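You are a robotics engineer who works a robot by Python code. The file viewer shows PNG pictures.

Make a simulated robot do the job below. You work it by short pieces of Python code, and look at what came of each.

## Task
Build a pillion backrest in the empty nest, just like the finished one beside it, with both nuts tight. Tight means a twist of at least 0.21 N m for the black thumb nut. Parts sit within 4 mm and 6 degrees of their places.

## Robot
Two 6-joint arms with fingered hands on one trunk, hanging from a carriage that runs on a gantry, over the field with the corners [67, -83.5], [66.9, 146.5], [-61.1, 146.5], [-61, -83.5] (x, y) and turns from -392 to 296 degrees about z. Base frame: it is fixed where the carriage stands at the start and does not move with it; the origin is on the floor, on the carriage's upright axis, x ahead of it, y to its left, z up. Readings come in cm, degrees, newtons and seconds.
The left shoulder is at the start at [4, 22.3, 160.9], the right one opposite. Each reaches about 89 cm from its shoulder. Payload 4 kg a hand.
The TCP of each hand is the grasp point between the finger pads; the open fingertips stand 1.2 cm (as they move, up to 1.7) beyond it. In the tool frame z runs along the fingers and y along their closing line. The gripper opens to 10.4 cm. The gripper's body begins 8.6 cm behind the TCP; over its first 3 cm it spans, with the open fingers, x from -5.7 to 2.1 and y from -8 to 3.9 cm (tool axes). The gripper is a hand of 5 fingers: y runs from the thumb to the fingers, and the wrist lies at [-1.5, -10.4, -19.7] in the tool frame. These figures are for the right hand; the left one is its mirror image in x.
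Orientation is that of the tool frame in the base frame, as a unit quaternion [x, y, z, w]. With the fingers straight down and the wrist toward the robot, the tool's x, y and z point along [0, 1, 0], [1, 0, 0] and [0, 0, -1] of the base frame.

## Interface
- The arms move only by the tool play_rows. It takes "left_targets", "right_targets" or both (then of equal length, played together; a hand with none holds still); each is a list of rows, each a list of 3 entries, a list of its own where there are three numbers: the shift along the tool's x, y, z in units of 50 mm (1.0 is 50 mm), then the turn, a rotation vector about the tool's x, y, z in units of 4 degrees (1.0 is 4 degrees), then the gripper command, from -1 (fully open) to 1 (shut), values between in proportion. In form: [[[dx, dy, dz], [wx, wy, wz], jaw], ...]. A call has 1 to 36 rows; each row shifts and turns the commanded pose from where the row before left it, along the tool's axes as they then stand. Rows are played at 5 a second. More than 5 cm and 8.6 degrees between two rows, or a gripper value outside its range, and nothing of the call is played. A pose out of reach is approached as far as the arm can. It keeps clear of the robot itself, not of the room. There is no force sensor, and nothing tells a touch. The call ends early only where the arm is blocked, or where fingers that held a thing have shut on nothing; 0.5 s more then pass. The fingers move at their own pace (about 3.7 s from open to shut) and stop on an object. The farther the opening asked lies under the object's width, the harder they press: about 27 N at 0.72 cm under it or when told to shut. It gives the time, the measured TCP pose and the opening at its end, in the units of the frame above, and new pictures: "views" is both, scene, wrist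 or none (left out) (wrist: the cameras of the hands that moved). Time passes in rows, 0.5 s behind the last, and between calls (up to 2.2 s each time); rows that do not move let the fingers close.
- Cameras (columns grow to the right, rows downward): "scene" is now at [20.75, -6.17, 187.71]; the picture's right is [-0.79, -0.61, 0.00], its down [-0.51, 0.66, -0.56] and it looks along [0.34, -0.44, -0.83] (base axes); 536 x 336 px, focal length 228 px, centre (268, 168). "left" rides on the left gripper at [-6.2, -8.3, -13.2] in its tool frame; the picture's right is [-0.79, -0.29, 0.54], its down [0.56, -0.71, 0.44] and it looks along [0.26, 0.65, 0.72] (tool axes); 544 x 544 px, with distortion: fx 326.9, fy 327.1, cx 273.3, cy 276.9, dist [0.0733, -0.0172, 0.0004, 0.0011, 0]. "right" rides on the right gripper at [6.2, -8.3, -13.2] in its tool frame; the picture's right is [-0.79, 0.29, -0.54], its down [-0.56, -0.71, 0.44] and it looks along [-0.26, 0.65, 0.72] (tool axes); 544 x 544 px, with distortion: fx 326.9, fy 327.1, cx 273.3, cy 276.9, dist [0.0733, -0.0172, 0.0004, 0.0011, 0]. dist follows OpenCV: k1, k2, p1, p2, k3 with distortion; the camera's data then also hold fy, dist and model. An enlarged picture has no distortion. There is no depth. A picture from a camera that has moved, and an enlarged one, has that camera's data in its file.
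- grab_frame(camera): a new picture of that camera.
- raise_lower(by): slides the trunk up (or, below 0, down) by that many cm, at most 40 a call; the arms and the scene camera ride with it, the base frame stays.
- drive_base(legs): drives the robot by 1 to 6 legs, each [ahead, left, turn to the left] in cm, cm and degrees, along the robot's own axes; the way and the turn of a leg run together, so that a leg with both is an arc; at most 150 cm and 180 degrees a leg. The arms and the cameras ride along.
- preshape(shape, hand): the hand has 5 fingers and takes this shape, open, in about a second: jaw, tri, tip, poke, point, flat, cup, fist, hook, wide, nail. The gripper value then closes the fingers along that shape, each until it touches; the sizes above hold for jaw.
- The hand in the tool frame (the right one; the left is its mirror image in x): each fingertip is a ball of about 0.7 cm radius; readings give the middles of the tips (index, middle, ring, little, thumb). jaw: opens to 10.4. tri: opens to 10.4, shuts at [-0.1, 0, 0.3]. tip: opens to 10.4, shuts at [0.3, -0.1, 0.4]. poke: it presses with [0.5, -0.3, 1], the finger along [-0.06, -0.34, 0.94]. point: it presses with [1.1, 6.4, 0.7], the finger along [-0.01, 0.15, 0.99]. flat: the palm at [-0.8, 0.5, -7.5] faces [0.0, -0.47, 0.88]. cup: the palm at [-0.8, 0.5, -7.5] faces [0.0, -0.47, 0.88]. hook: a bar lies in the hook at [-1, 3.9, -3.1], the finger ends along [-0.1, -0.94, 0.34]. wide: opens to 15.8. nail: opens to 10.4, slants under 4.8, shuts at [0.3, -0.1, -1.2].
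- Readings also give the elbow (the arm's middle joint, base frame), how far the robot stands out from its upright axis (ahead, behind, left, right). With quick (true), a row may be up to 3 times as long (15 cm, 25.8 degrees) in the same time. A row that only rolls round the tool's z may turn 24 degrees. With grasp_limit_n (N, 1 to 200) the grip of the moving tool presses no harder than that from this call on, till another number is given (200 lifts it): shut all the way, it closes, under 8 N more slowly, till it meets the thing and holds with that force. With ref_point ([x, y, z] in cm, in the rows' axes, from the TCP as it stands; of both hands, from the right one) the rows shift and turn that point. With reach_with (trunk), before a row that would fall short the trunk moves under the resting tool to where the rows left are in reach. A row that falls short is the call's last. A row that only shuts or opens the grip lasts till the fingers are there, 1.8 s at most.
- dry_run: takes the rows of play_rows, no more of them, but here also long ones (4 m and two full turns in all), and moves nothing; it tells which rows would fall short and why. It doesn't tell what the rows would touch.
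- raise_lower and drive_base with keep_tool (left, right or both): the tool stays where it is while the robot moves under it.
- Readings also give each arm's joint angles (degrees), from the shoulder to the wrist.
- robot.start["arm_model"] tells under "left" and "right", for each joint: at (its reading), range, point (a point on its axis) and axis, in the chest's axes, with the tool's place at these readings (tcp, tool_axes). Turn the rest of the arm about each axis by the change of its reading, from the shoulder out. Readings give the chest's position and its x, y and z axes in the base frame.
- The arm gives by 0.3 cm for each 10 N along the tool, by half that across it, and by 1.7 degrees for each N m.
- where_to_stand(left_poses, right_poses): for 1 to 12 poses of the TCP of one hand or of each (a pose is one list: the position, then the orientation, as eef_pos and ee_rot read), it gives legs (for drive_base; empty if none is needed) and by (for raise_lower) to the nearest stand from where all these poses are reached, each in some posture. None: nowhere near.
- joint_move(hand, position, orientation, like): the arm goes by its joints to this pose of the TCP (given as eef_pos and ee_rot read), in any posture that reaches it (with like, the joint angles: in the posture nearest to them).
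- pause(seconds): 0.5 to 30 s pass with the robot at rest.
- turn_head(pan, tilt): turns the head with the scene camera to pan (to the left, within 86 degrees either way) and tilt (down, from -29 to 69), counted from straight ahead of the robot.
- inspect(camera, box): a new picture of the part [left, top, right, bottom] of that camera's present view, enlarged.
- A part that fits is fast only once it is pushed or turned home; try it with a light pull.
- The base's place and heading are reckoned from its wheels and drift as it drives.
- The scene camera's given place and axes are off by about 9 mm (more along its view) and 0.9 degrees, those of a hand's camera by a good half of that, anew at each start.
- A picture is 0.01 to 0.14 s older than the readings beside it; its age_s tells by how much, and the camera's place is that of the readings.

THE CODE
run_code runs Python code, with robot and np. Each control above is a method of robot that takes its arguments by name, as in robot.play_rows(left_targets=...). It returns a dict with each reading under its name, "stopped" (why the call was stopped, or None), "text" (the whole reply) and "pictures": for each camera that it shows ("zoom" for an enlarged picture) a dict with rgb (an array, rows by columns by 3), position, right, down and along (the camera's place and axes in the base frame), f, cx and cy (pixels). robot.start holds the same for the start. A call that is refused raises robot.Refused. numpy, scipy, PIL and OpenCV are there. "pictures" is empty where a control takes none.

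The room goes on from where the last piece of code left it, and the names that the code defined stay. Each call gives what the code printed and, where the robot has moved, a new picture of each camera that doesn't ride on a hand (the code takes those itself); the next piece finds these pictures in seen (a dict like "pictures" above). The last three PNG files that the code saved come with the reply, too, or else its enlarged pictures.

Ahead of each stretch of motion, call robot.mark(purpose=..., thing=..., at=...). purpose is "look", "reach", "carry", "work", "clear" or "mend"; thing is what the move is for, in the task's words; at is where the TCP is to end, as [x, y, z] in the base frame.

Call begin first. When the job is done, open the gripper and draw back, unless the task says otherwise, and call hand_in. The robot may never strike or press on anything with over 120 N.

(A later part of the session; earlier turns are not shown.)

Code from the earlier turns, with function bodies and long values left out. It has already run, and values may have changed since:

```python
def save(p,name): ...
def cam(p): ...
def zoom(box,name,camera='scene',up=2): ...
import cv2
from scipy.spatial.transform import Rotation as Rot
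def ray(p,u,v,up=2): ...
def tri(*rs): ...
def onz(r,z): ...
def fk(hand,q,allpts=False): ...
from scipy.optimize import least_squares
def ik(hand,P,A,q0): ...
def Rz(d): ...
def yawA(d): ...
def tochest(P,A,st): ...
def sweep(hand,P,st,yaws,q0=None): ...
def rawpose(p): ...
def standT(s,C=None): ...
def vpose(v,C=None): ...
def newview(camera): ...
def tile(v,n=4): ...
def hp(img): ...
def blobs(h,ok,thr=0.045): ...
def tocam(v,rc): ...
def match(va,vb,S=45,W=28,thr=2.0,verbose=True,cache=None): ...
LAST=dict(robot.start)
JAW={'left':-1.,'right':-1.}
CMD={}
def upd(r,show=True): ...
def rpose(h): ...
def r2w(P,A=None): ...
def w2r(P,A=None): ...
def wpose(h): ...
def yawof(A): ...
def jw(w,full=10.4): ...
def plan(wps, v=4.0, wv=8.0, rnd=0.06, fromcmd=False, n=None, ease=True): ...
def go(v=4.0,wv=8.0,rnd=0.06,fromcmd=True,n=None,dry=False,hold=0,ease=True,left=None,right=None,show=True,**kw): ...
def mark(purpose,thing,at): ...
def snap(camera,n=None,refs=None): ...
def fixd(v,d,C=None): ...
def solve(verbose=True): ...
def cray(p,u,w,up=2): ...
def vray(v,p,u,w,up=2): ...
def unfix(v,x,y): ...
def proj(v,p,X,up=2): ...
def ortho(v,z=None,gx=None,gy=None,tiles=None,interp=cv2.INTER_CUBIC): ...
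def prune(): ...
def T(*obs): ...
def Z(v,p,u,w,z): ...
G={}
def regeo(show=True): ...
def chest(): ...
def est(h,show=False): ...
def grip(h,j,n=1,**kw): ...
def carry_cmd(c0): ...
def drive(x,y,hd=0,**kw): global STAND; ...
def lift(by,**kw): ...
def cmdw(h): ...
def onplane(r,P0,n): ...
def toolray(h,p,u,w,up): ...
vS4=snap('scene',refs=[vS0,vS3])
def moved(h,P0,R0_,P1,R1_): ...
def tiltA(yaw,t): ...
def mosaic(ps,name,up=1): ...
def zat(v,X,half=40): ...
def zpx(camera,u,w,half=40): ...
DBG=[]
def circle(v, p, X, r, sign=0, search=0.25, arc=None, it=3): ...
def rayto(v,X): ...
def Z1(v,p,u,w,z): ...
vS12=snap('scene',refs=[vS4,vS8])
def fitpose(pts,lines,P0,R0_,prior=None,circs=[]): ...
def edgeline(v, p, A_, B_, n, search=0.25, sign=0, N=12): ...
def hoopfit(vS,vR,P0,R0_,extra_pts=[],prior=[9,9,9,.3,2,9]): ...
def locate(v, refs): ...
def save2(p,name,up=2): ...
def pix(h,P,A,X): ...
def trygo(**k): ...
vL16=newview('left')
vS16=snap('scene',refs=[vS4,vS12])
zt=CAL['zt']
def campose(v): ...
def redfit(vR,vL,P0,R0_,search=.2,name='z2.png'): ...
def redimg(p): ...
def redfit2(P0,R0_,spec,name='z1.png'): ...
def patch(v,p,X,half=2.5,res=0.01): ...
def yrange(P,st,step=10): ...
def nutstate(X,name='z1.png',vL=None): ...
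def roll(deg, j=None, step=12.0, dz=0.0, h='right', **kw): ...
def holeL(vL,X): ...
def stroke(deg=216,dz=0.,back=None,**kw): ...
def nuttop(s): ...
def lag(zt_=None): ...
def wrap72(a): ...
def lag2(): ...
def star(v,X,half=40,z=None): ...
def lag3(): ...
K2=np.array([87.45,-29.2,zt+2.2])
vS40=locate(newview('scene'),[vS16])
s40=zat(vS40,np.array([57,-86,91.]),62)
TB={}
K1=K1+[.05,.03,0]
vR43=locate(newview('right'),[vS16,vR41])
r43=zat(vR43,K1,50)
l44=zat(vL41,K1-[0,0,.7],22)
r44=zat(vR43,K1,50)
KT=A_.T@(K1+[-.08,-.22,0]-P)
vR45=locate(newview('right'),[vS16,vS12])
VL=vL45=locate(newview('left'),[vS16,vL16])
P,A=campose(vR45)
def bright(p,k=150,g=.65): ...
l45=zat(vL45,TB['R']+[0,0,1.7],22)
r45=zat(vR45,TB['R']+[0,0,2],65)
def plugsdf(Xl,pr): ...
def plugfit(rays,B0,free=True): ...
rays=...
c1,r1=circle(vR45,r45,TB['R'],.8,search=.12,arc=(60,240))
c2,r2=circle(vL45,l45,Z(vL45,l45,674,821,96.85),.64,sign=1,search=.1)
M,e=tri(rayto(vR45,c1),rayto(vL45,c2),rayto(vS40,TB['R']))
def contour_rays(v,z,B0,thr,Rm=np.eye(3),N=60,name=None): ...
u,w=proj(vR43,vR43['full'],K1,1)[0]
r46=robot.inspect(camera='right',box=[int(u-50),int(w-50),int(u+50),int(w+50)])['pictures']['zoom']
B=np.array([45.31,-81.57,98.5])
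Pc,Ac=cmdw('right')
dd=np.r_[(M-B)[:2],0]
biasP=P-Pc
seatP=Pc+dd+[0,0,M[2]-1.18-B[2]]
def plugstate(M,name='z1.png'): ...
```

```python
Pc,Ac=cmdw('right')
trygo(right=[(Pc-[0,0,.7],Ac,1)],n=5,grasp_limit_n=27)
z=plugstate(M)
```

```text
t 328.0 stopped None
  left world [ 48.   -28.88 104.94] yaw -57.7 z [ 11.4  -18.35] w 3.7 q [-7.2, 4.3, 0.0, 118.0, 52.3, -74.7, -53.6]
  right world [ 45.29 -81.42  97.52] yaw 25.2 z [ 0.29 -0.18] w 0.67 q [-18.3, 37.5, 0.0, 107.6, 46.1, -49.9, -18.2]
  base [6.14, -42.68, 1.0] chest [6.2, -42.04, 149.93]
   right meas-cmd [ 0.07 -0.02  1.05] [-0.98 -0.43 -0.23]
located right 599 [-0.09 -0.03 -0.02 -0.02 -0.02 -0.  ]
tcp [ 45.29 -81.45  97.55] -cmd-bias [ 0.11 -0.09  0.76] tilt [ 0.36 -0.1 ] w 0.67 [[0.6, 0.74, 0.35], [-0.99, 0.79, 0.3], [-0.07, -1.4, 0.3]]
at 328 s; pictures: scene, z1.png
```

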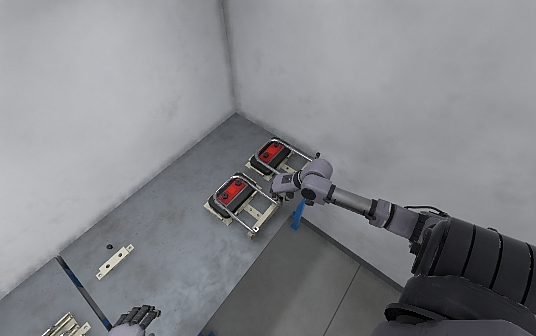

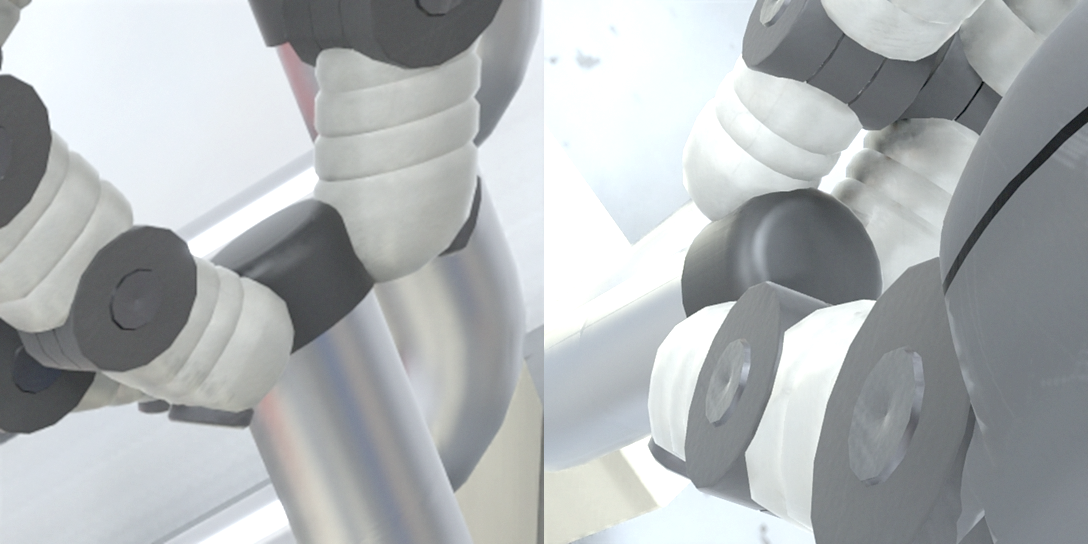

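```python
zn=85.81
mNL=Z(vS40,s40,557,319,zn); mFL=Z(vS40,s40,340,183,zn); oNR=Z(vS40,s40,505,385,zn); print(mNL,mFL,oNR,G['nNL'],G['nFL'],G['nNR'])
mc=(mNL+mFL)/2-[0,11.13,0]; oc=(G['nFL']+G['nNR'])/2
for n,uv,z_ in[('plugL',(858,290),97.86),('plugR',(1004,86),97.86),('nutL',(534,86),93.12)]: print('model',n,Z(vS40,s40,*uv,z_)-mc)
print('mine',M-oc,TB['L']-oc,Z(vS40,s40,210,452,93.12)-oc,Z(vS40,s40,317,334,93.12)-oc)
```

```text
[ 58.15 -90.49  85.81] [ 72.39 -90.32  85.81] [ 58.1  -85.54  85.81] [ 58.09 -63.34  85.8 ] [ 72.35 -63.31  85.84] [ 58.09 -85.61  85.79]
model plugL [-19.93   7.8   12.05]
model plugR [-19.95  -7.17  12.05]
model nutL [0.01 4.03 7.31]
mine [-20.07  -7.16  11.03] [-19.84   7.83  11.04] [0.12 3.94 7.31] [ 0.   -4.12  7.31]
at 328 s; pictures: none, as the robot has not moved
```

```python
Pc,Ac=cmdw('right')
trygo(right=[(Pc-[0,0,.25],Ac,1)],n=2,show=False); z1_=plugstate(M,'z2.png')
trygo(right=[(Pc+[.03,-.05,1.02],Ac,1)],n=4,show=False); z2_=plugstate(M,'z1.png')
```

```text
located right 595 [0.01 0.12 0.04 0.14 0.01 0.06]
tcp [ 45.33 -81.44  97.48] -cmd-bias [ 0.14 -0.08  0.95] tilt [ 0.46 -0.14] w 0.81 [[0.54, 0.68, 0.27], [-1.01, 0.65, 0.3], [-0.01, -1.55, 0.19]]
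located right 608 [ 0.04  0.02  0.01  0.04 -0.01  0.03]
tcp [ 45.26 -81.42  97.75] -cmd-bias [ 0.04 -0.01 -0.05] tilt [ 0.21 -0.02] w 0.66 [[0.54, 0.85, 0.4], [-1.04, 0.75, 0.37], [0.02, -1.4, 0.21]]
at 330 s; pictures: scene, z2.png, z1.png
```

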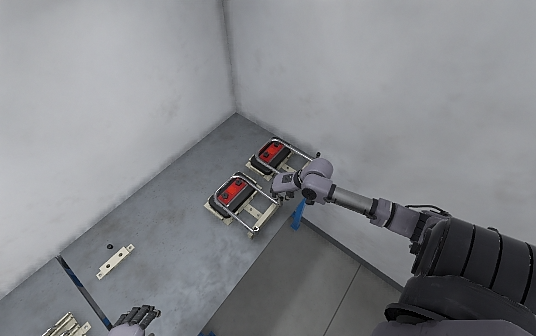

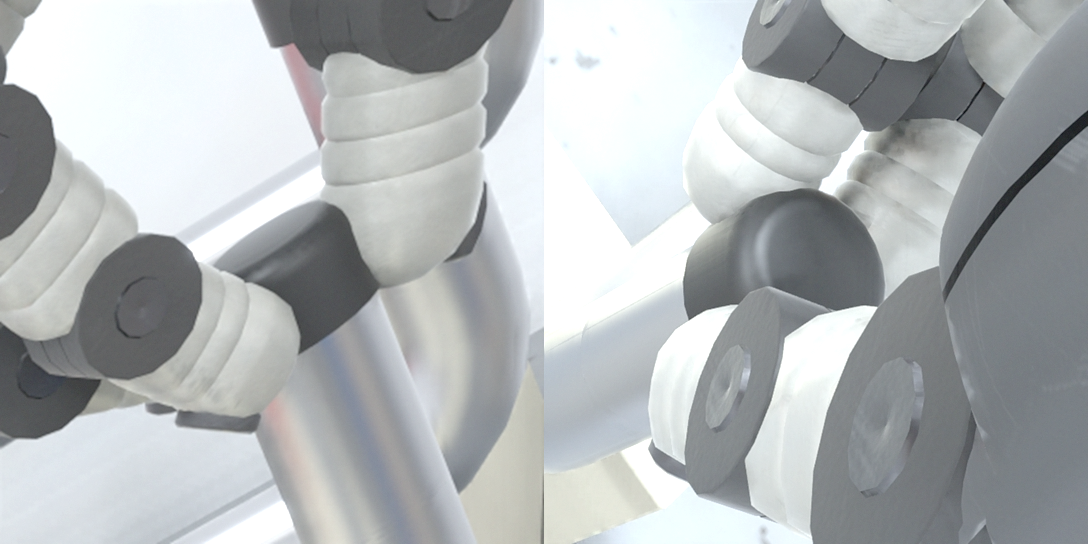

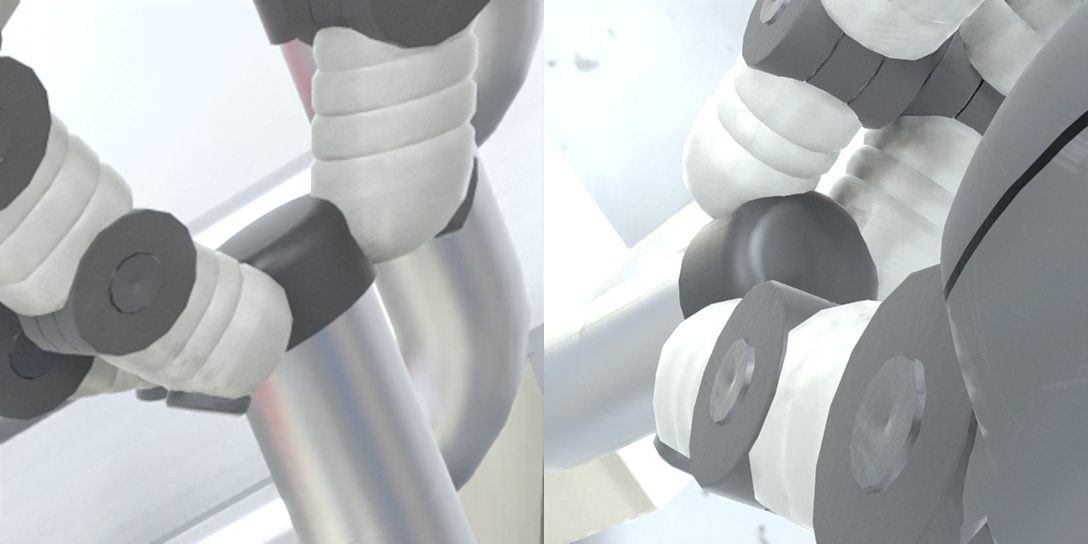

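```python
print(K2,TB,zt)
print(cmdw('right'),chest())
```

```text
[ 87.45 -29.2   87.23] {'L': array([ 45.38, -66.63,  96.85]), 'R': array([ 45.14, -81.61,  96.85])} 85.03200934815514
(array([ 45.24, -81.46,  97.49]), array([[-0.43,  0.9 , -0.  ],
       [ 0.9 ,  0.43,  0.01],
       [ 0.01,  0.  , -1.  ]])) (array([  6.08, -42.09, 149.96]), array([[ 1.  , -0.01,  0.  ],
       [ 0.01,  1.  , -0.  ],
       [-0.  ,  0.  ,  1.  ]]))
at 330 s; pictures: none, as the robot has not moved
```

```python
ps=[robot.grab_frame(camera=c)['pictures'][c] for c in ('scene','left','right')]
mosaic([ps[0]],'a.png',2); mosaic([bright(ps[1]),bright(ps[2])],'b.png')
print(LAST['text'])
```

```text
time_s: 329.9
left_eef_pos: [47.92, -28.77, 105.0]
left_ee_rot: [0.943, 0.273, 0.053, 0.184]
left_width: 3.7
left_shape: jaw
left_fingertips: [[-0.79, 2.53, 0.39], [1.01, 2.56, 0.37], [2.79, 2.51, -0.03], [4.91, 2.64, -1.19], [-0.01, -2.77, 0.29]]
left_joint angles: [-7.2, 4.3, 0.0, 118.2, 52.2, -74.8, -53.4]
left_elbow: [8.74, -17.03, 115.19]
right_eef_pos: [45.3, -81.41, 97.82]
right_ee_rot: [0.537, 0.843, 0.0, 0.001]
right_width: 0.66
right_shape: tri
right_fingertips: [[0.54, 0.85, 0.4], [-1.04, 0.75, 0.37], [-2.75, -0.41, -6.45], [-4.32, -0.67, -7.09], [0.02, -1.4, 0.21]]
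right_joint angles: [-18.5, 38.0, 0.0, 108.0, 46.2, -49.9, -17.5]
right_elbow: [4.68, -85.75, 123.29]
right joints allow a turn about the tool's z of: [150.0, -90.0]
trunk travel left (down, up): [-67.2, 12.8]
robot x, y, heading: [6.15, -42.68, 1.0]
stands out: [48.4, 9.4, 33.5, 50.8]
chest position: [6.22, -41.98, 149.91]
chest axes: [[0.9999, 0.0118, 0.0], [-0.0118, 0.9999, 0.0001], [0.0, -0.0001, 1.0]]
head pan, tilt: [-52.5, 56.2]
at 330 s; pictures: a.png, b.png
```

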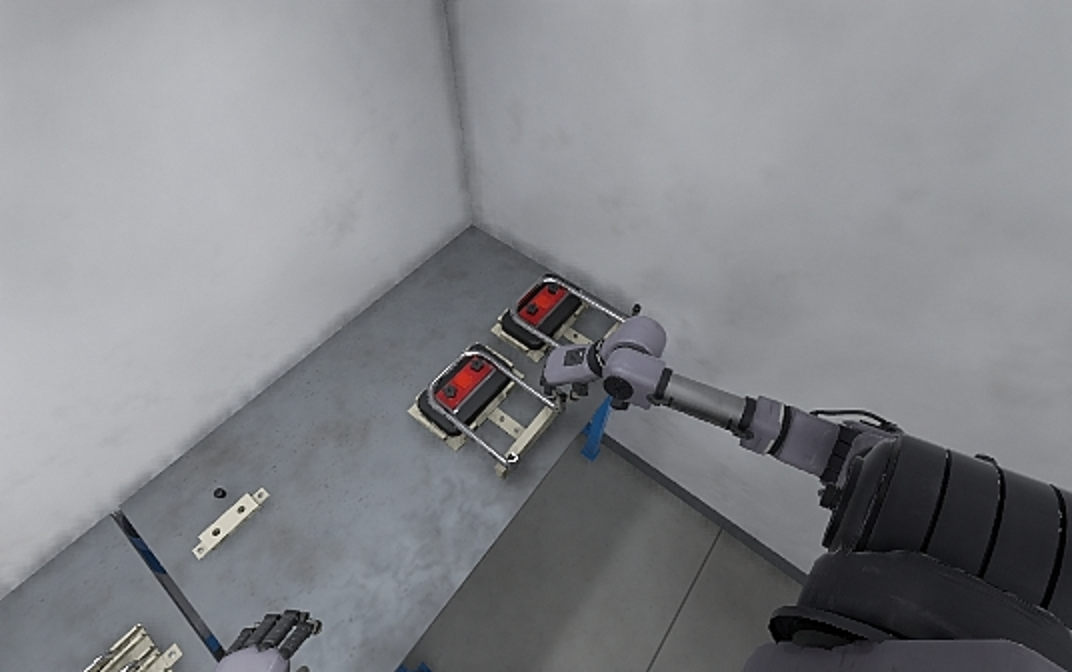

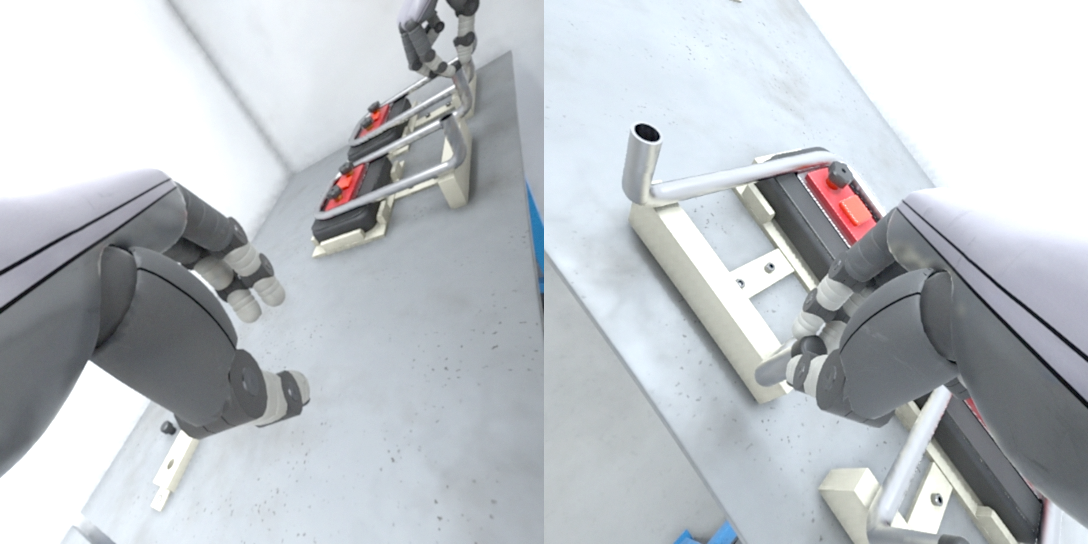

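```python
Pc,Ac=cmdw('right')
c=r2w(chest()[0],np.eye(3))[0]; print(c)
off=np.array([25.5-c[0],-11-c[1],0])
tgt=np.array([K2[0],K2[1],101.5])-off; print(tgt)
A2=Rz(-10)@Ac
go(right=[(Pc+[0,0,4.5],Ac,jw(3.2)),(tgt,A2,jw(3.2))],dry=True)
mark('clear','black end plug',Pc+[0,0,4.5])
grip('right',jw(3.2))
z=zat(VL,M+[0,0,.5],22); mosaic([bright(z),bright(zpx('right',272,350,50))],'z1.png')
```

```text
[  6.08 -42.09 149.96]
[ 68.03 -60.29 101.5 ]
12 rows; every row is in reach
right fingertips at the last pose, as now bent (base frame): [[68.8, -59.5, 101.3], [69.2, -61.0, 101.4], [68.4, -63.0, 108.2], [68.5, -64.6, 108.7], [66.8, -60.6, 101.5]]
t 331.9 None right w 3.22 [[0.82, 2.36, 0.43], [-0.98, 2.37, 0.4], [-2.64, -0.73, -5.55], [-4.2, -0.91, -6.23], [-0.02, -2.39, 0.3]]
at 332 s; pictures: scene, z1.png
```

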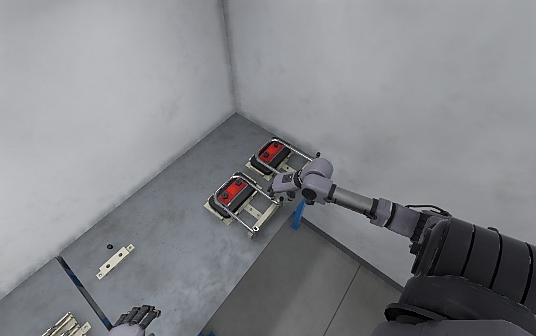

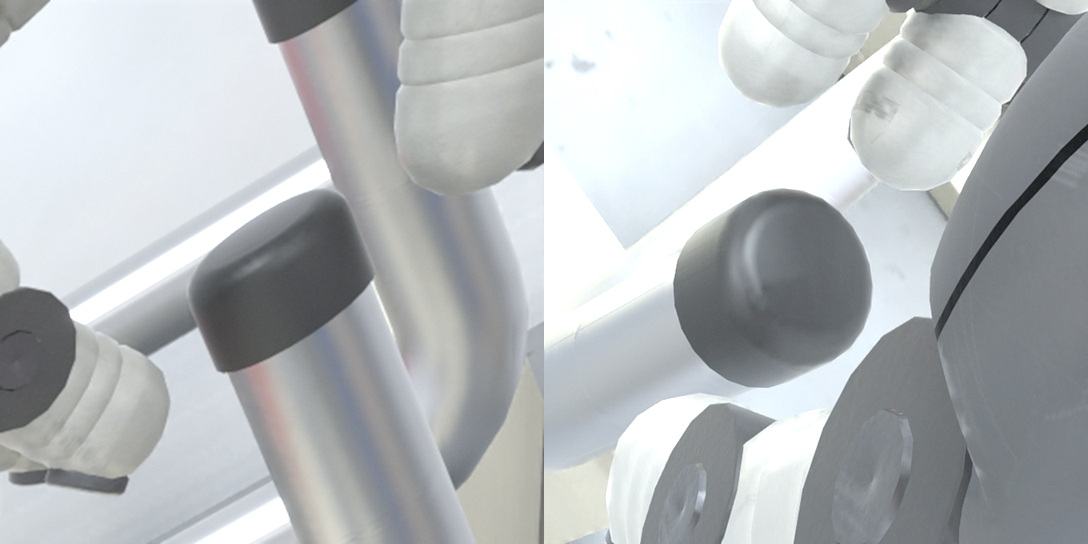

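```python
mark('reach','black end plug',[K2[0],K2[1],zt+2.03])
trygo(right=[(Pc+[0,0,4.5],Ac,jw(3.2)),(tgt,A2,jw(3.2))],rnd=0.04)
vS=locate(newview('scene'),[vS16]); VL=locate(newview('left'),[vS16,vL16])
pts={'myR':np.array([45.15,-81.62,97.3]),'myL':np.array([45.38,-66.63,96.85]),'moL':np.array([45.2,-94,97.3]),'moR':np.array([45.2,-109,97.3])}
ZS={k:zat(vS,X,12) for k,X in pts.items()}; ZL={k:zat(VL,X,20) for k,X in pts.items()}
mosaic([bright(ZS[k]) for k in ('myR','moL','moR')],'a.png'); mosaic([bright(ZL[k]) for k in ('myR','moL','moR')],'b.png')
```

```text
t 334.7 stopped None
  left world [ 47.93 -28.78 104.95] yaw -57.7 z [ 11.48 -18.22] w 3.7 q [-7.2, 4.3, 0.0, 118.1, 52.2, -74.7, -53.5]
  right world [ 68.17 -60.2  101.73] yaw 15.3 z [0.32 0.04] w 3.22 q [24.1, -6.9, 0.0, 75.7, 2.3, -63.4, -14.3]
  base [6.15, -42.68, 1.0] chest [6.22, -41.99, 149.92]
   right meas-cmd [0.13 0.08 0.23] [-0.76 -0.32 -0.12]
located scene 907 [ 0.01 -0.   -0.   -0.    0.   -0.  ]
located left 643 [ 0.01 -0.    0.05  0.07 -0.01 -0.05]
at 335 s; pictures: scene, a.png, b.png
```

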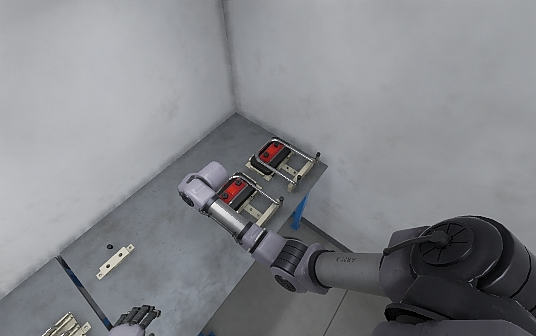

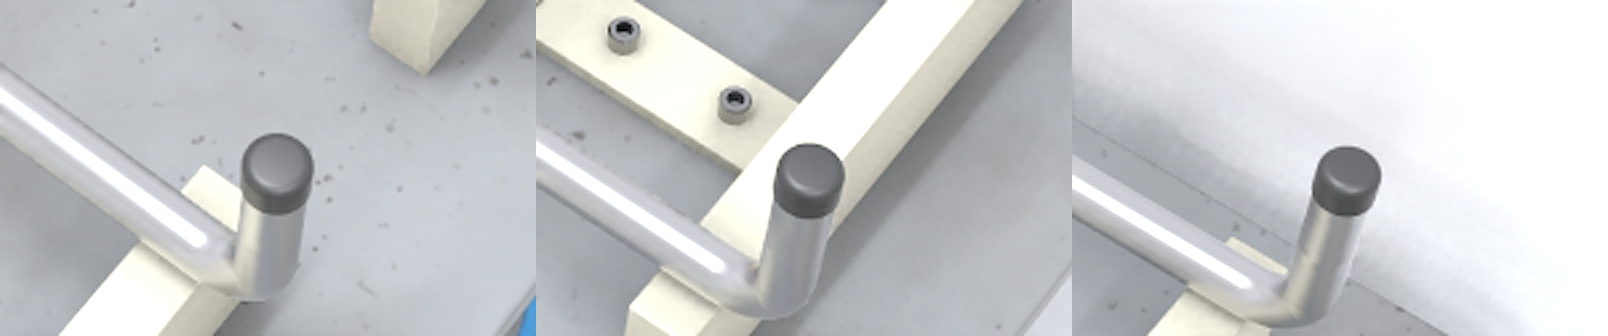

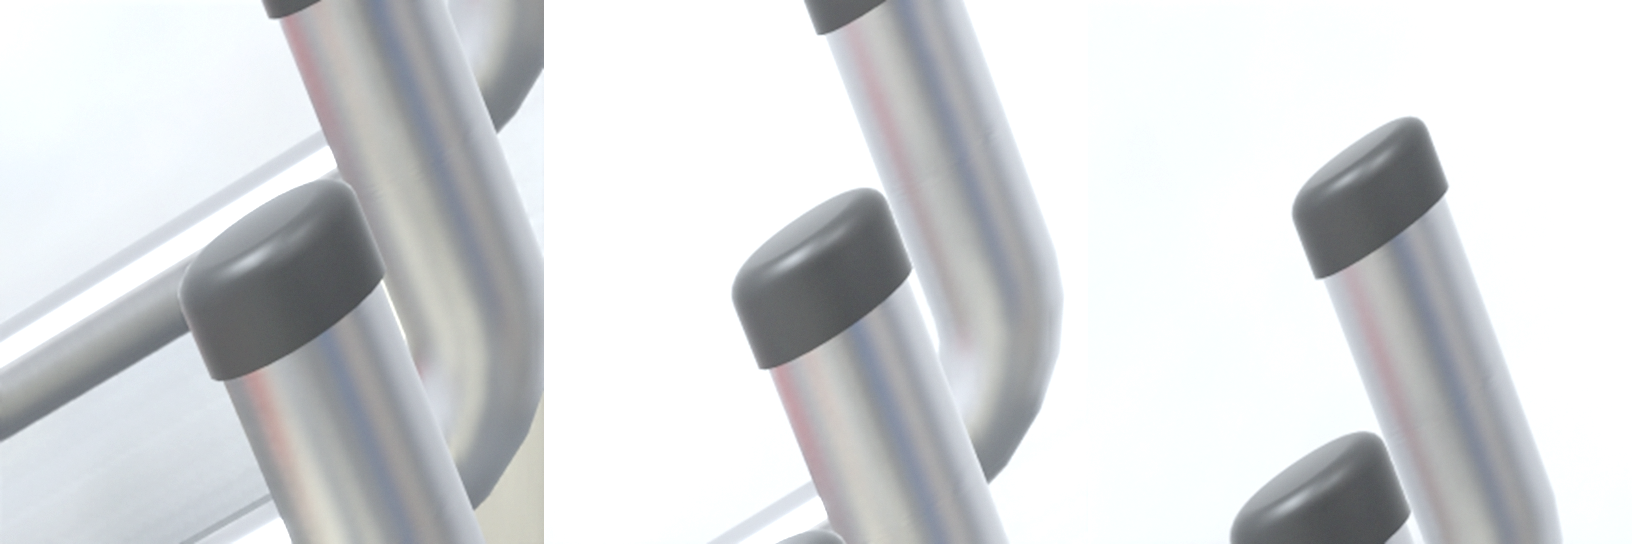

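```python
def capmask(p,uv):
    g=cv2.GaussianBlur(np.asarray(bright(p)['rgb'],np.float32).mean(-1),(0,0),1.0)
    m=(g<135).astype(np.uint8); m=cv2.morphologyEx(m,cv2.MORPH_OPEN,np.ones((5,5),np.uint8))
    n,lab,st,ce=cv2.connectedComponentsWithStats(m)
    k=1+np.argmin([np.linalg.norm(ce[i]-uv)+(1e4 if st[i,4]<1500 else 0) for i in range(1,n)])
    c=cv2.convexHull(np.argwhere(lab==k)[:,::-1].astype(np.int32)); mm=np.zeros_like(m); cv2.fillConvexPoly(mm,c,1)
    return mm
ims=[[],[]];CAP={}
for k in ('myR','moL','moR'):
    rs=[]
    for j,(v,Zs) in enumerate(((vS,ZS),(VL,ZL))):
        p=Zs[k]; m=capmask(p,proj(v,p,pts[k],1)[0]); c=np.argwhere(m).mean(0)[::-1]+.5
        rs.append(vray(v,p,c[0],c[1],1))
        im=np.asarray(bright(p)['rgb'],np.uint8).copy(); cv2.drawContours(im,cv2.findContours(m,0,1)[0],-1,(0,255,0),1); ims[j].append({'rgb':im})
    CAP[k]=tri(*rs); print(k,CAP[k])
mosaic(ims[0],'a.png'); mosaic(ims[1],'b.png')
```

```text
myR (array([ 45.18, -81.67,  97.2 ]), np.float64(0.0032793621709469073))
moL (array([ 45.22, -93.95,  97.24]), np.float64(0.00012179326869140424))
moR (array([  45.23, -108.92,   97.28]), np.float64(0.0006513138639212951))
at 335 s; pictures: a.png, b.png
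```

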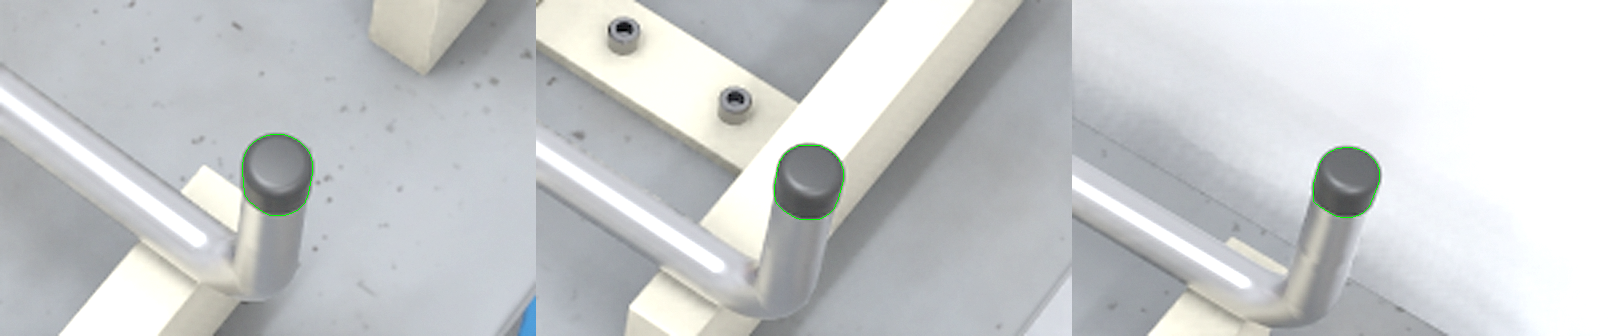

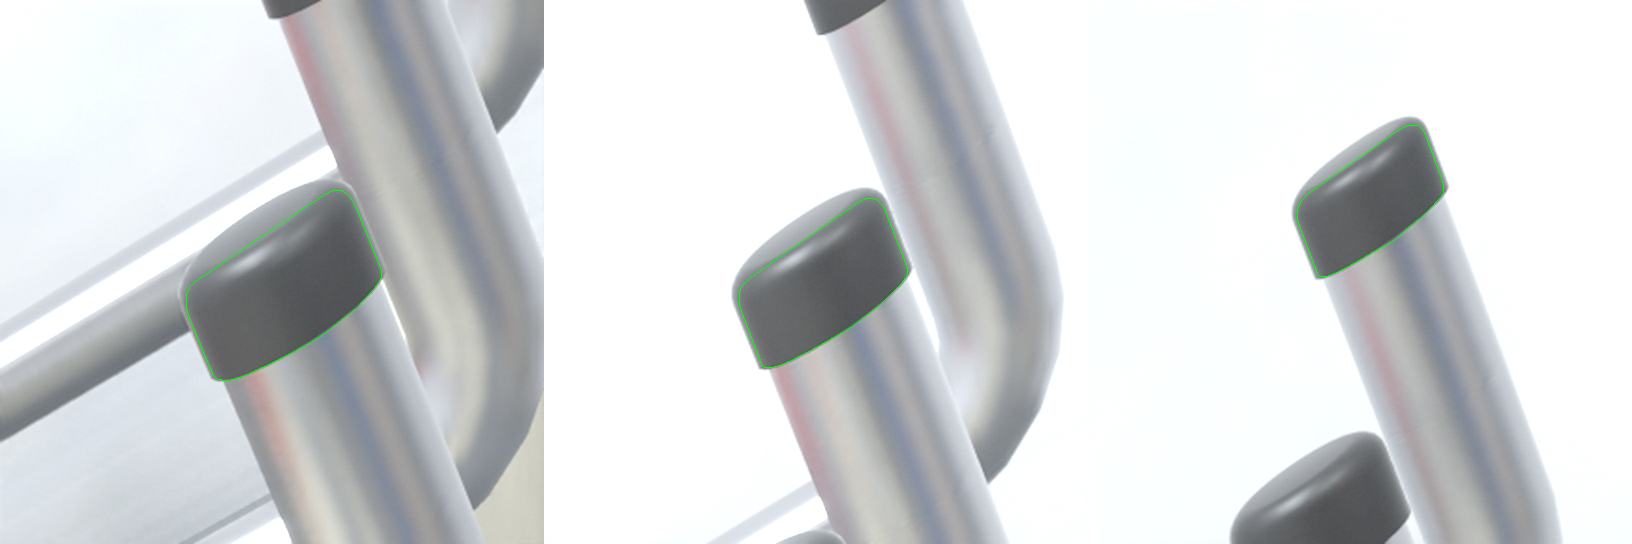

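```python
a=patch(vS,vS['tiles'],np.array([55,-74.46,zt+1.3]),16,0.04); b=patch(vS,vS['tiles'],np.array([55,-101.6,zt+1.3]),16,0.04)
a2=patch(vS16,vS16['tiles'],np.array([55,-74.46,zt+1.3]),16,0.04); b2=patch(vS16,vS16['tiles'],np.array([55,-101.6,zt+1.3]),16,0.04)
mosaic([a,b],'a.png'); mosaic([a2,b2],'b.png')
```

```text
at 335 s; pictures: a.png, b.png
```

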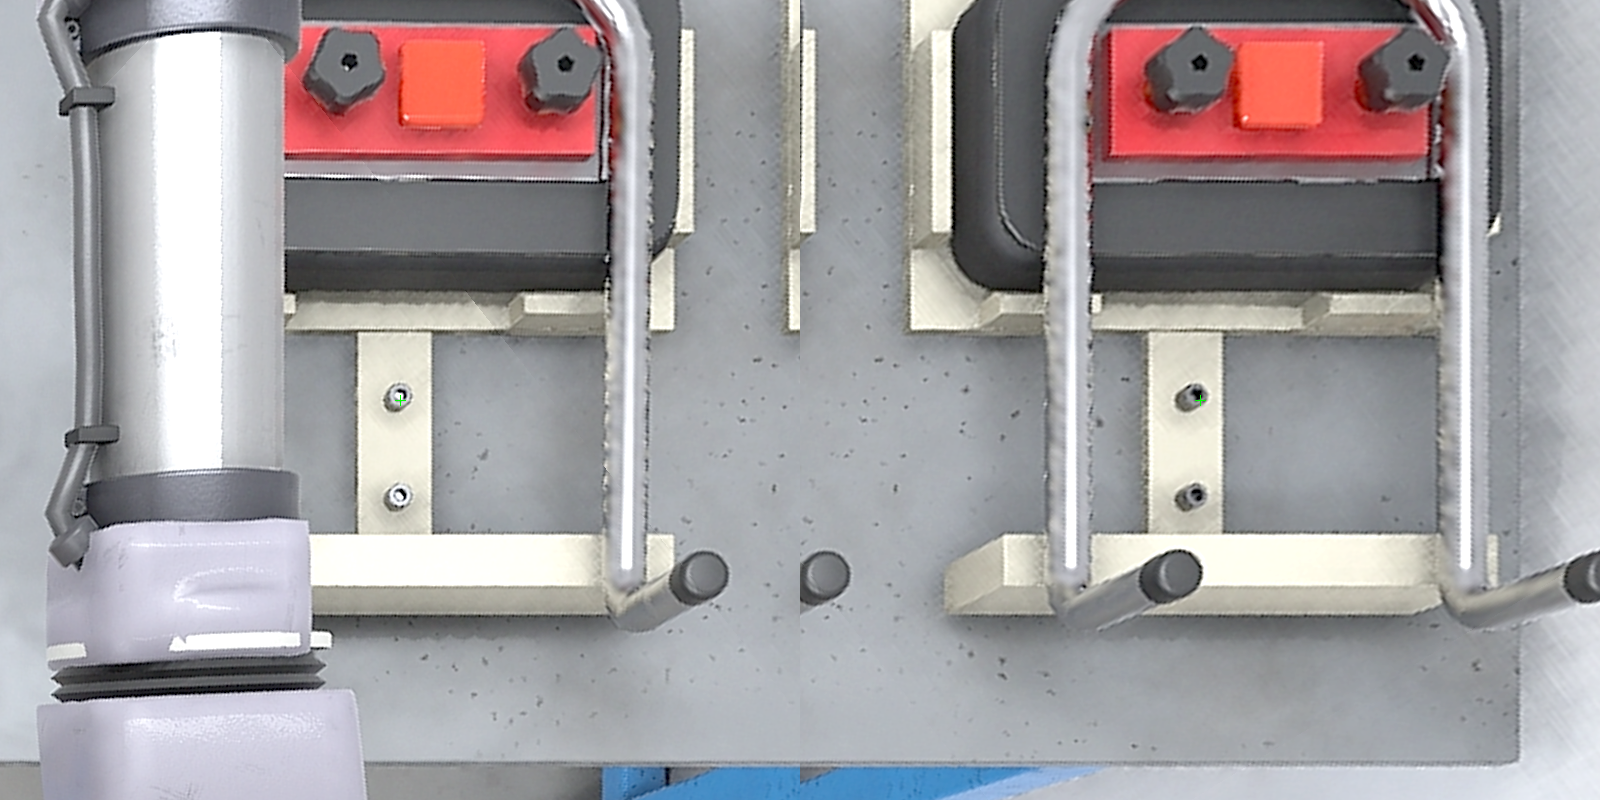

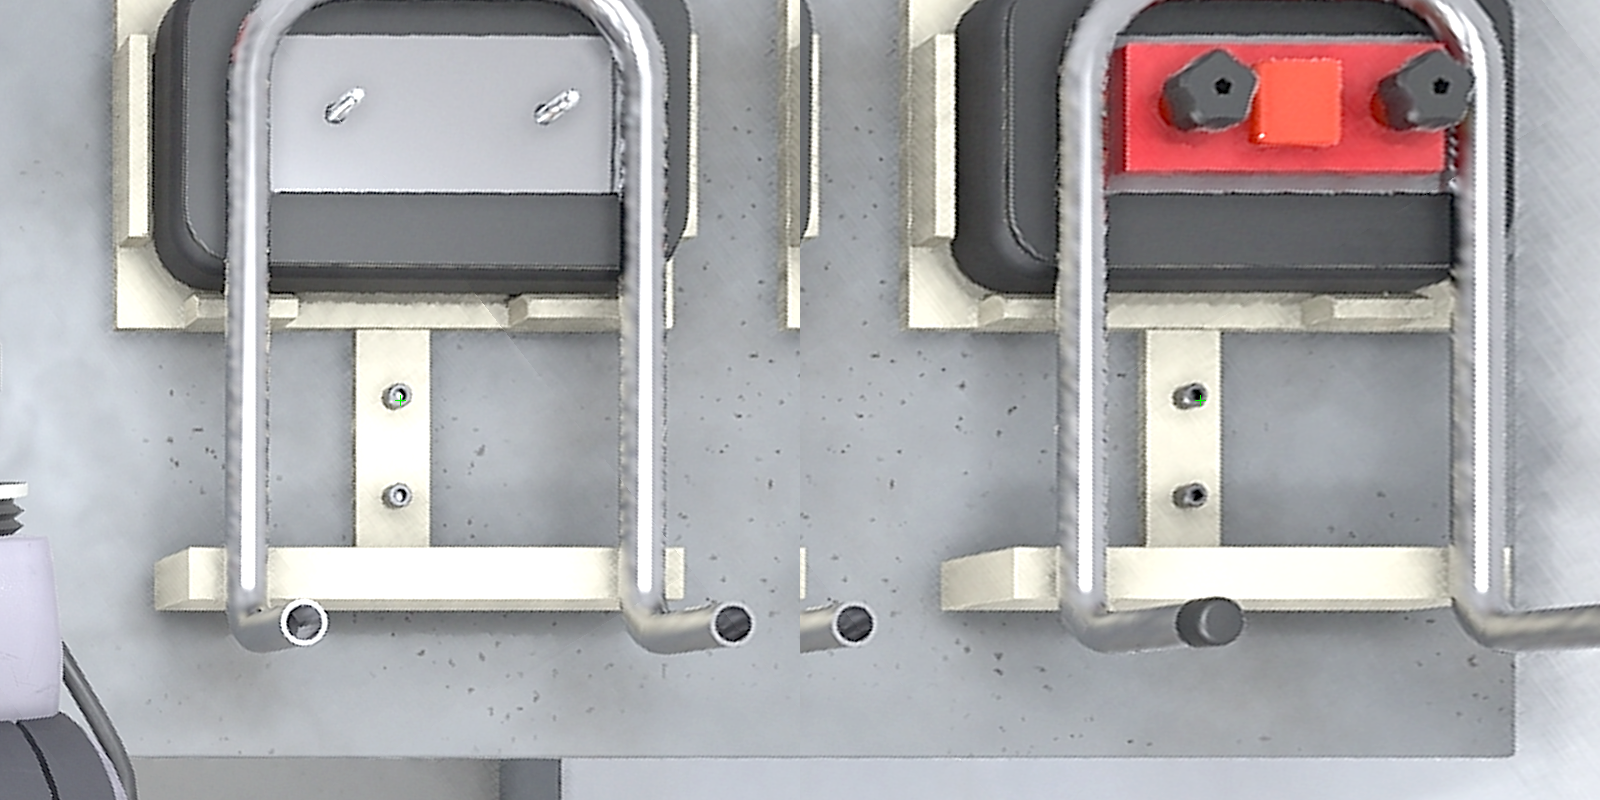

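```python
drive(25.5,-11)
vR=locate(newview('right'),[vS16,vS4]); P,A=campose(vR); Pc,Ac=cmdw('right'); print(P,Pc,P-Pc,A[:2,2]*57.3,yawof(A))
z=zat(vR,K2-[0,0,.8],40); vS2=locate(newview('scene'),[vS16]); z2=zat(vS2,K2,14)
mosaic([bright(z),patch(vR,z,K2),patch(vS2,z2,K2)],'a.png'); mosaic([bright(vR['full'])],'b.png')
```

```text
t 337.3 stopped None
  left world [ 67.3    1.95 104.94] yaw -57.7 z [ 11.37 -18.25] w 3.7 q [-7.2, 4.3, 0.0, 118.1, 52.3, -74.7, -53.5]
  right world [ 87.27 -29.47 101.71] yaw 15.3 z [0.39 0.13] w 3.22 q [23.9, -6.9, 0.0, 75.8, 2.4, -63.3, -14.3]
  base [25.16, -10.69, 0.5] chest [25.28, -11.28, 149.91]
located right 420 [ 0.03  0.03  0.08  0.04  0.01 -0.04]
[ 87.3  -29.53 101.64] [ 87.24 -29.5  101.49] [ 0.06 -0.03  0.14] [0.56 0.18] 15.19907761920387
located scene 727 [ 0. -0.  0.  0.  0.  0.]
at 337 s; pictures: scene, a.png, b.png
```

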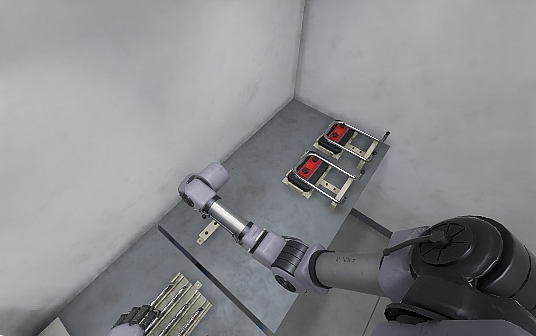

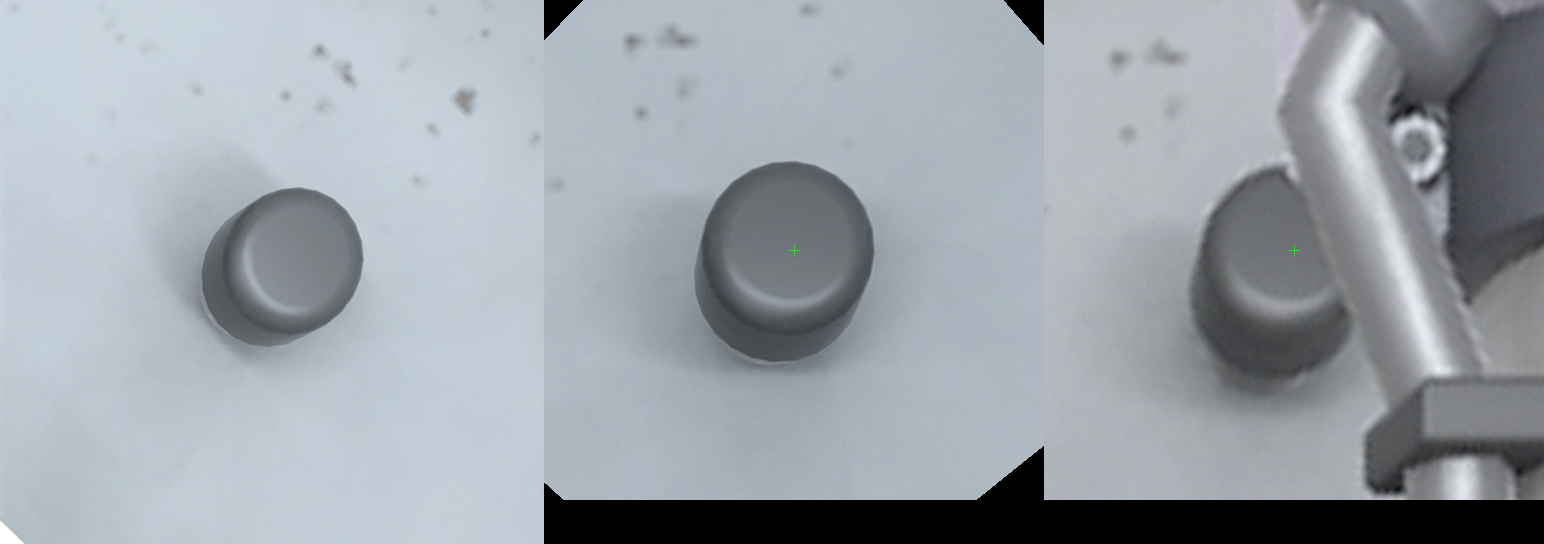

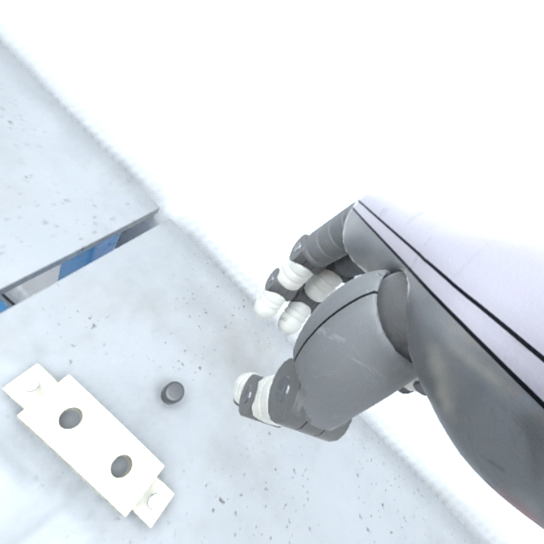

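```python
K2=K2+[0.02,0.05,0]
bias=P-Pc
G2=np.array([K2[0],K2[1],zt+2.03])-yawA(15)@np.array([-0.15,-0.06,0])
mark('reach','black end plug',G2)
trygo(right=[(G2-bias,Ac,jw(3.2))],v=3)
vR=locate(newview('right'),[vS16,vS4]); P,A=campose(vR); print(P,P-G2,A[:2,2]*57.3,A.T@(K2-P))
z=zat(vR,K2-[0,0,.8],70); mosaic([bright(z),patch(vR,z,K2)],'a.png')
```

```text
t 339.7 stopped None
  left world [ 67.31   1.98 104.94] yaw -57.7 z [ 11.37 -18.25] w 3.7 q [-7.2, 4.3, 0.0, 118.1, 52.3, -74.7, -53.5]
  right world [ 87.52 -29.08  87.09] yaw 15.3 z [0.55 0.16] w 3.22 q [32.7, -5.3, 0.0, 34.2, 7.0, -30.5, -18.2]
  base [25.18, -10.64, 0.5] chest [25.29, -11.24, 149.91]
   right meas-cmd [ 0.09 -0.12  0.17] [-0.66 -0.55 -0.03]
located right 179 [ 0.02  0.01  0.04  0.06 -0.03 -0.06]
[ 87.62 -29.18  87.06] [ 0.13 -0.19 -0.  ] [0.56 0.15] [ 0.07 -0.14 -0.18]
at 340 s; pictures: scene, a.png
```

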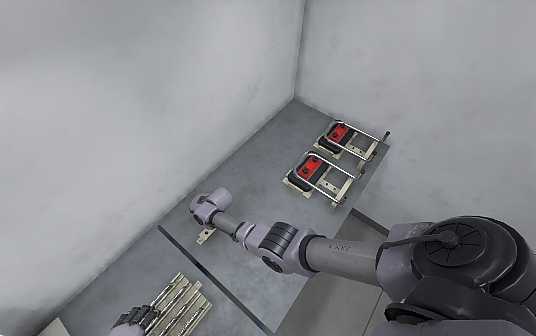

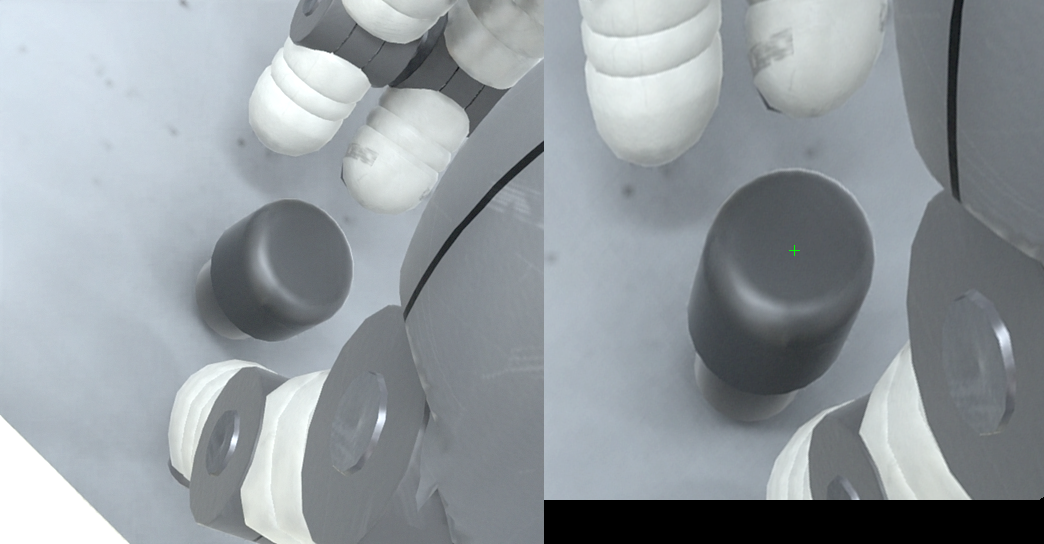

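```python
Pc,Ac=cmdw('right')
d=w2r(Pc+A@np.array([0.2,-0.04,0]))-CMD['right'][0]; dl=CMD['right'][1].T@d/5
r=robot.play_rows(right_targets=[[[float(x) for x in dl],[0,0,0],1.0],[[0,0,0],[0,0,0],1.0]],grasp_limit_n=7); upd(r); JAW['right']=1.0
CMD['right']=(CMD['right'][0]+d,CMD['right'][1]); print(r['right_fingertips'])
vR=locate(newview('right'),[vS16,vS4]); P,A=campose(vR); print(P,P-G2,A[:2,2]*57.3,A.T@(K2-P))
z=zat(vR,K2-[0,0,.8],70); mosaic([bright(z),patch(vR,z,K2)],'a.png')
```

```text
t 340.6 stopped None
  left world [ 67.31   1.98 104.94] yaw -57.7 z [ 11.37 -18.25] w 3.7 q [-7.2, 4.3, 0.0, 118.1, 52.3, -74.7, -53.5]
  right world [ 87.62 -29.01  87.15] yaw 15.3 z [0.55 0.16] w 1.28 q [32.3, -5.4, 0.0, 34.7, 6.8, -30.7, -17.9]
  base [25.18, -10.64, 0.5] chest [25.3, -11.24, 149.91]
[[0.63, 1.21, 0.38], [-0.99, 1.35, 0.42], [-2.64, -0.73, -5.55], [-4.2, -0.91, -6.23], [0.02, -1.77, 0.37]]
located right 179 [-0.04  0.   -0.14 -0.1  -0.02 -0.15]
[ 87.52 -29.07  87.06] [ 0.03 -0.08 -0.  ] [0.53 0.18] [-0.06 -0.07 -0.18]
at 341 s; pictures: scene, a.png
```

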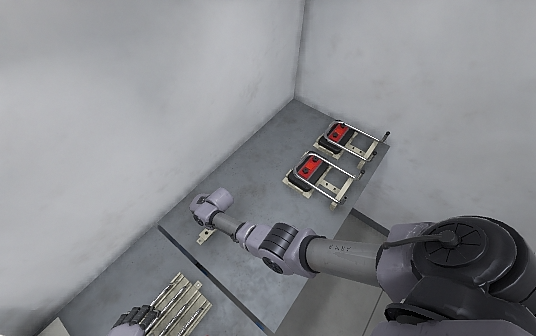

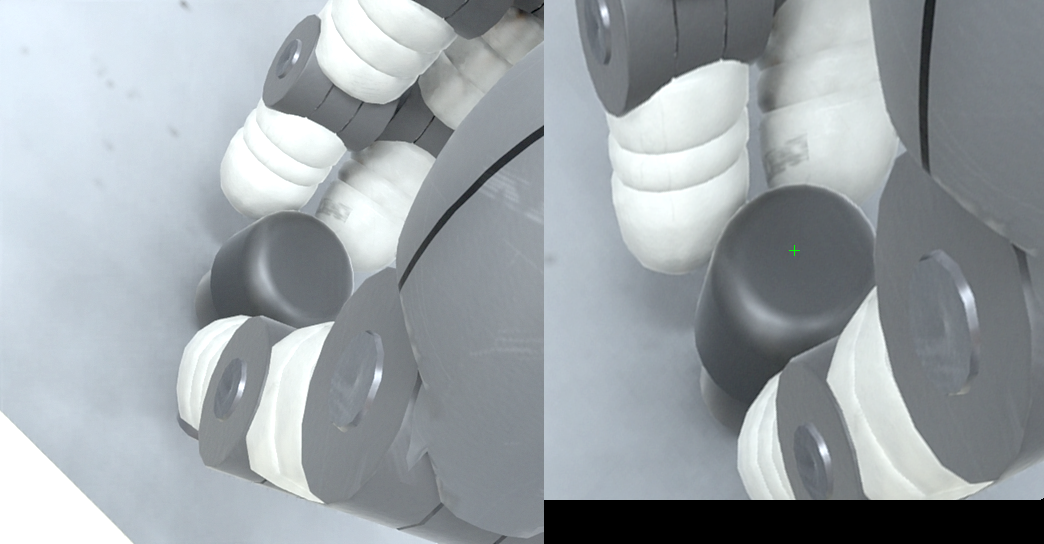

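```python
grip('right',1.0,grasp_limit_n=20)
vR=locate(newview('right'),[vS16,vS4]); P,A=campose(vR); print(P,P-G2,A[:2,2]*57.3,A.T@(K2-P))
z=zat(vR,K2-[0,0,.8],70); mosaic([bright(z),patch(vR,z,K2)],'a.png')
for st in [(6,-38),(6,-30),(6,-27),(10,-30)]:
    print(st); sweep('right',TB['L']+[0,0,1],st+(149.9,0),[15,25],np.array([-18.5,38,0,108,46,-50,-17]))
# measure present hoop from the scene camera
vS2=locate(newview('scene'),[vS16])
zL=zat(vS2,TB['L'],10); DBG.clear(); print(circle(vS2,zL,TB['L'],0.8)); mosaic(DBG+[patch(vS2,zL,TB['L'],1.6)],'b.png')
```

```text
t 341.3 None right w 0.65 [[0.61, 0.93, 0.37], [-0.96, 1.08, 0.41], [-2.6, -0.67, -5.75], [-4.24, -0.87, -6.47], [-0.06, -1.42, 0.29]]
located right 179 [-0.04  0.01 -0.13 -0.1  -0.03 -0.15]
[ 87.51 -29.07  87.05] [ 0.02 -0.08 -0.01] [0.52 0.19] [-0.07 -0.06 -0.19]
(6, -38)
right [ 45.38 -66.63  97.85] yaw 15 [-15.  10.   0. 114.  17. -63. -12.] err 0.00 elb [  4. -66. 116.] wr [ 36. -71. 118.]
right [ 45.38 -66.63  97.85] yaw 25 [-14.  14.   0. 114.  27. -64. -21.] err 0.00 elb [  5. -69. 117.] wr [ 37. -72. 118.]
(6, -30)
right [ 45.38 -66.63  97.85] yaw 15 [-17.  28.   0. 111.  31. -55.  -7.] err 0.00 elb [  4. -68. 120.] wr [ 36. -71. 118.]
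right [ 45.38 -66.63  97.85] yaw 25 [-16.  32.   0. 110.  41. -55. -18.] err 0.00 elb [  5. -70. 121.] wr [ 37. -72. 118.]
(6, -27)
right [ 45.38 -66.63  97.85] yaw 15 [-18.  34.   0. 109.  36. -51.  -6.] err 0.00 elb [  4. -69. 122.] wr [ 36. -71. 118.]
right [ 45.38 -66.63  97.85] yaw 25 [-17.  37.   0. 107.  47. -52. -19.] err 0.00 elb [  5. -70. 123.] wr [ 37. -72. 118.]
(10, -30)
right [ 45.38 -66.63  97.85] yaw 15 [-26.  31.   0. 116.  30. -50.  -2.] err 0.00 elb [  4. -70. 122.] wr [ 36. -71. 118.]
right [ 45.38 -66.63  97.85] yaw 25 [-25.  36.   0. 115.  41. -50. -14.] err 0.00 elb [  5. -72. 123.] wr [ 37. -72. 118.]
located scene 742 [ 0.   -0.    0.    0.    0.01  0.  ]
(array([ 45.37, -66.67,  96.85]), np.float64(0.639878235240377))
at 341 s; pictures: scene, a.png, b.png
```

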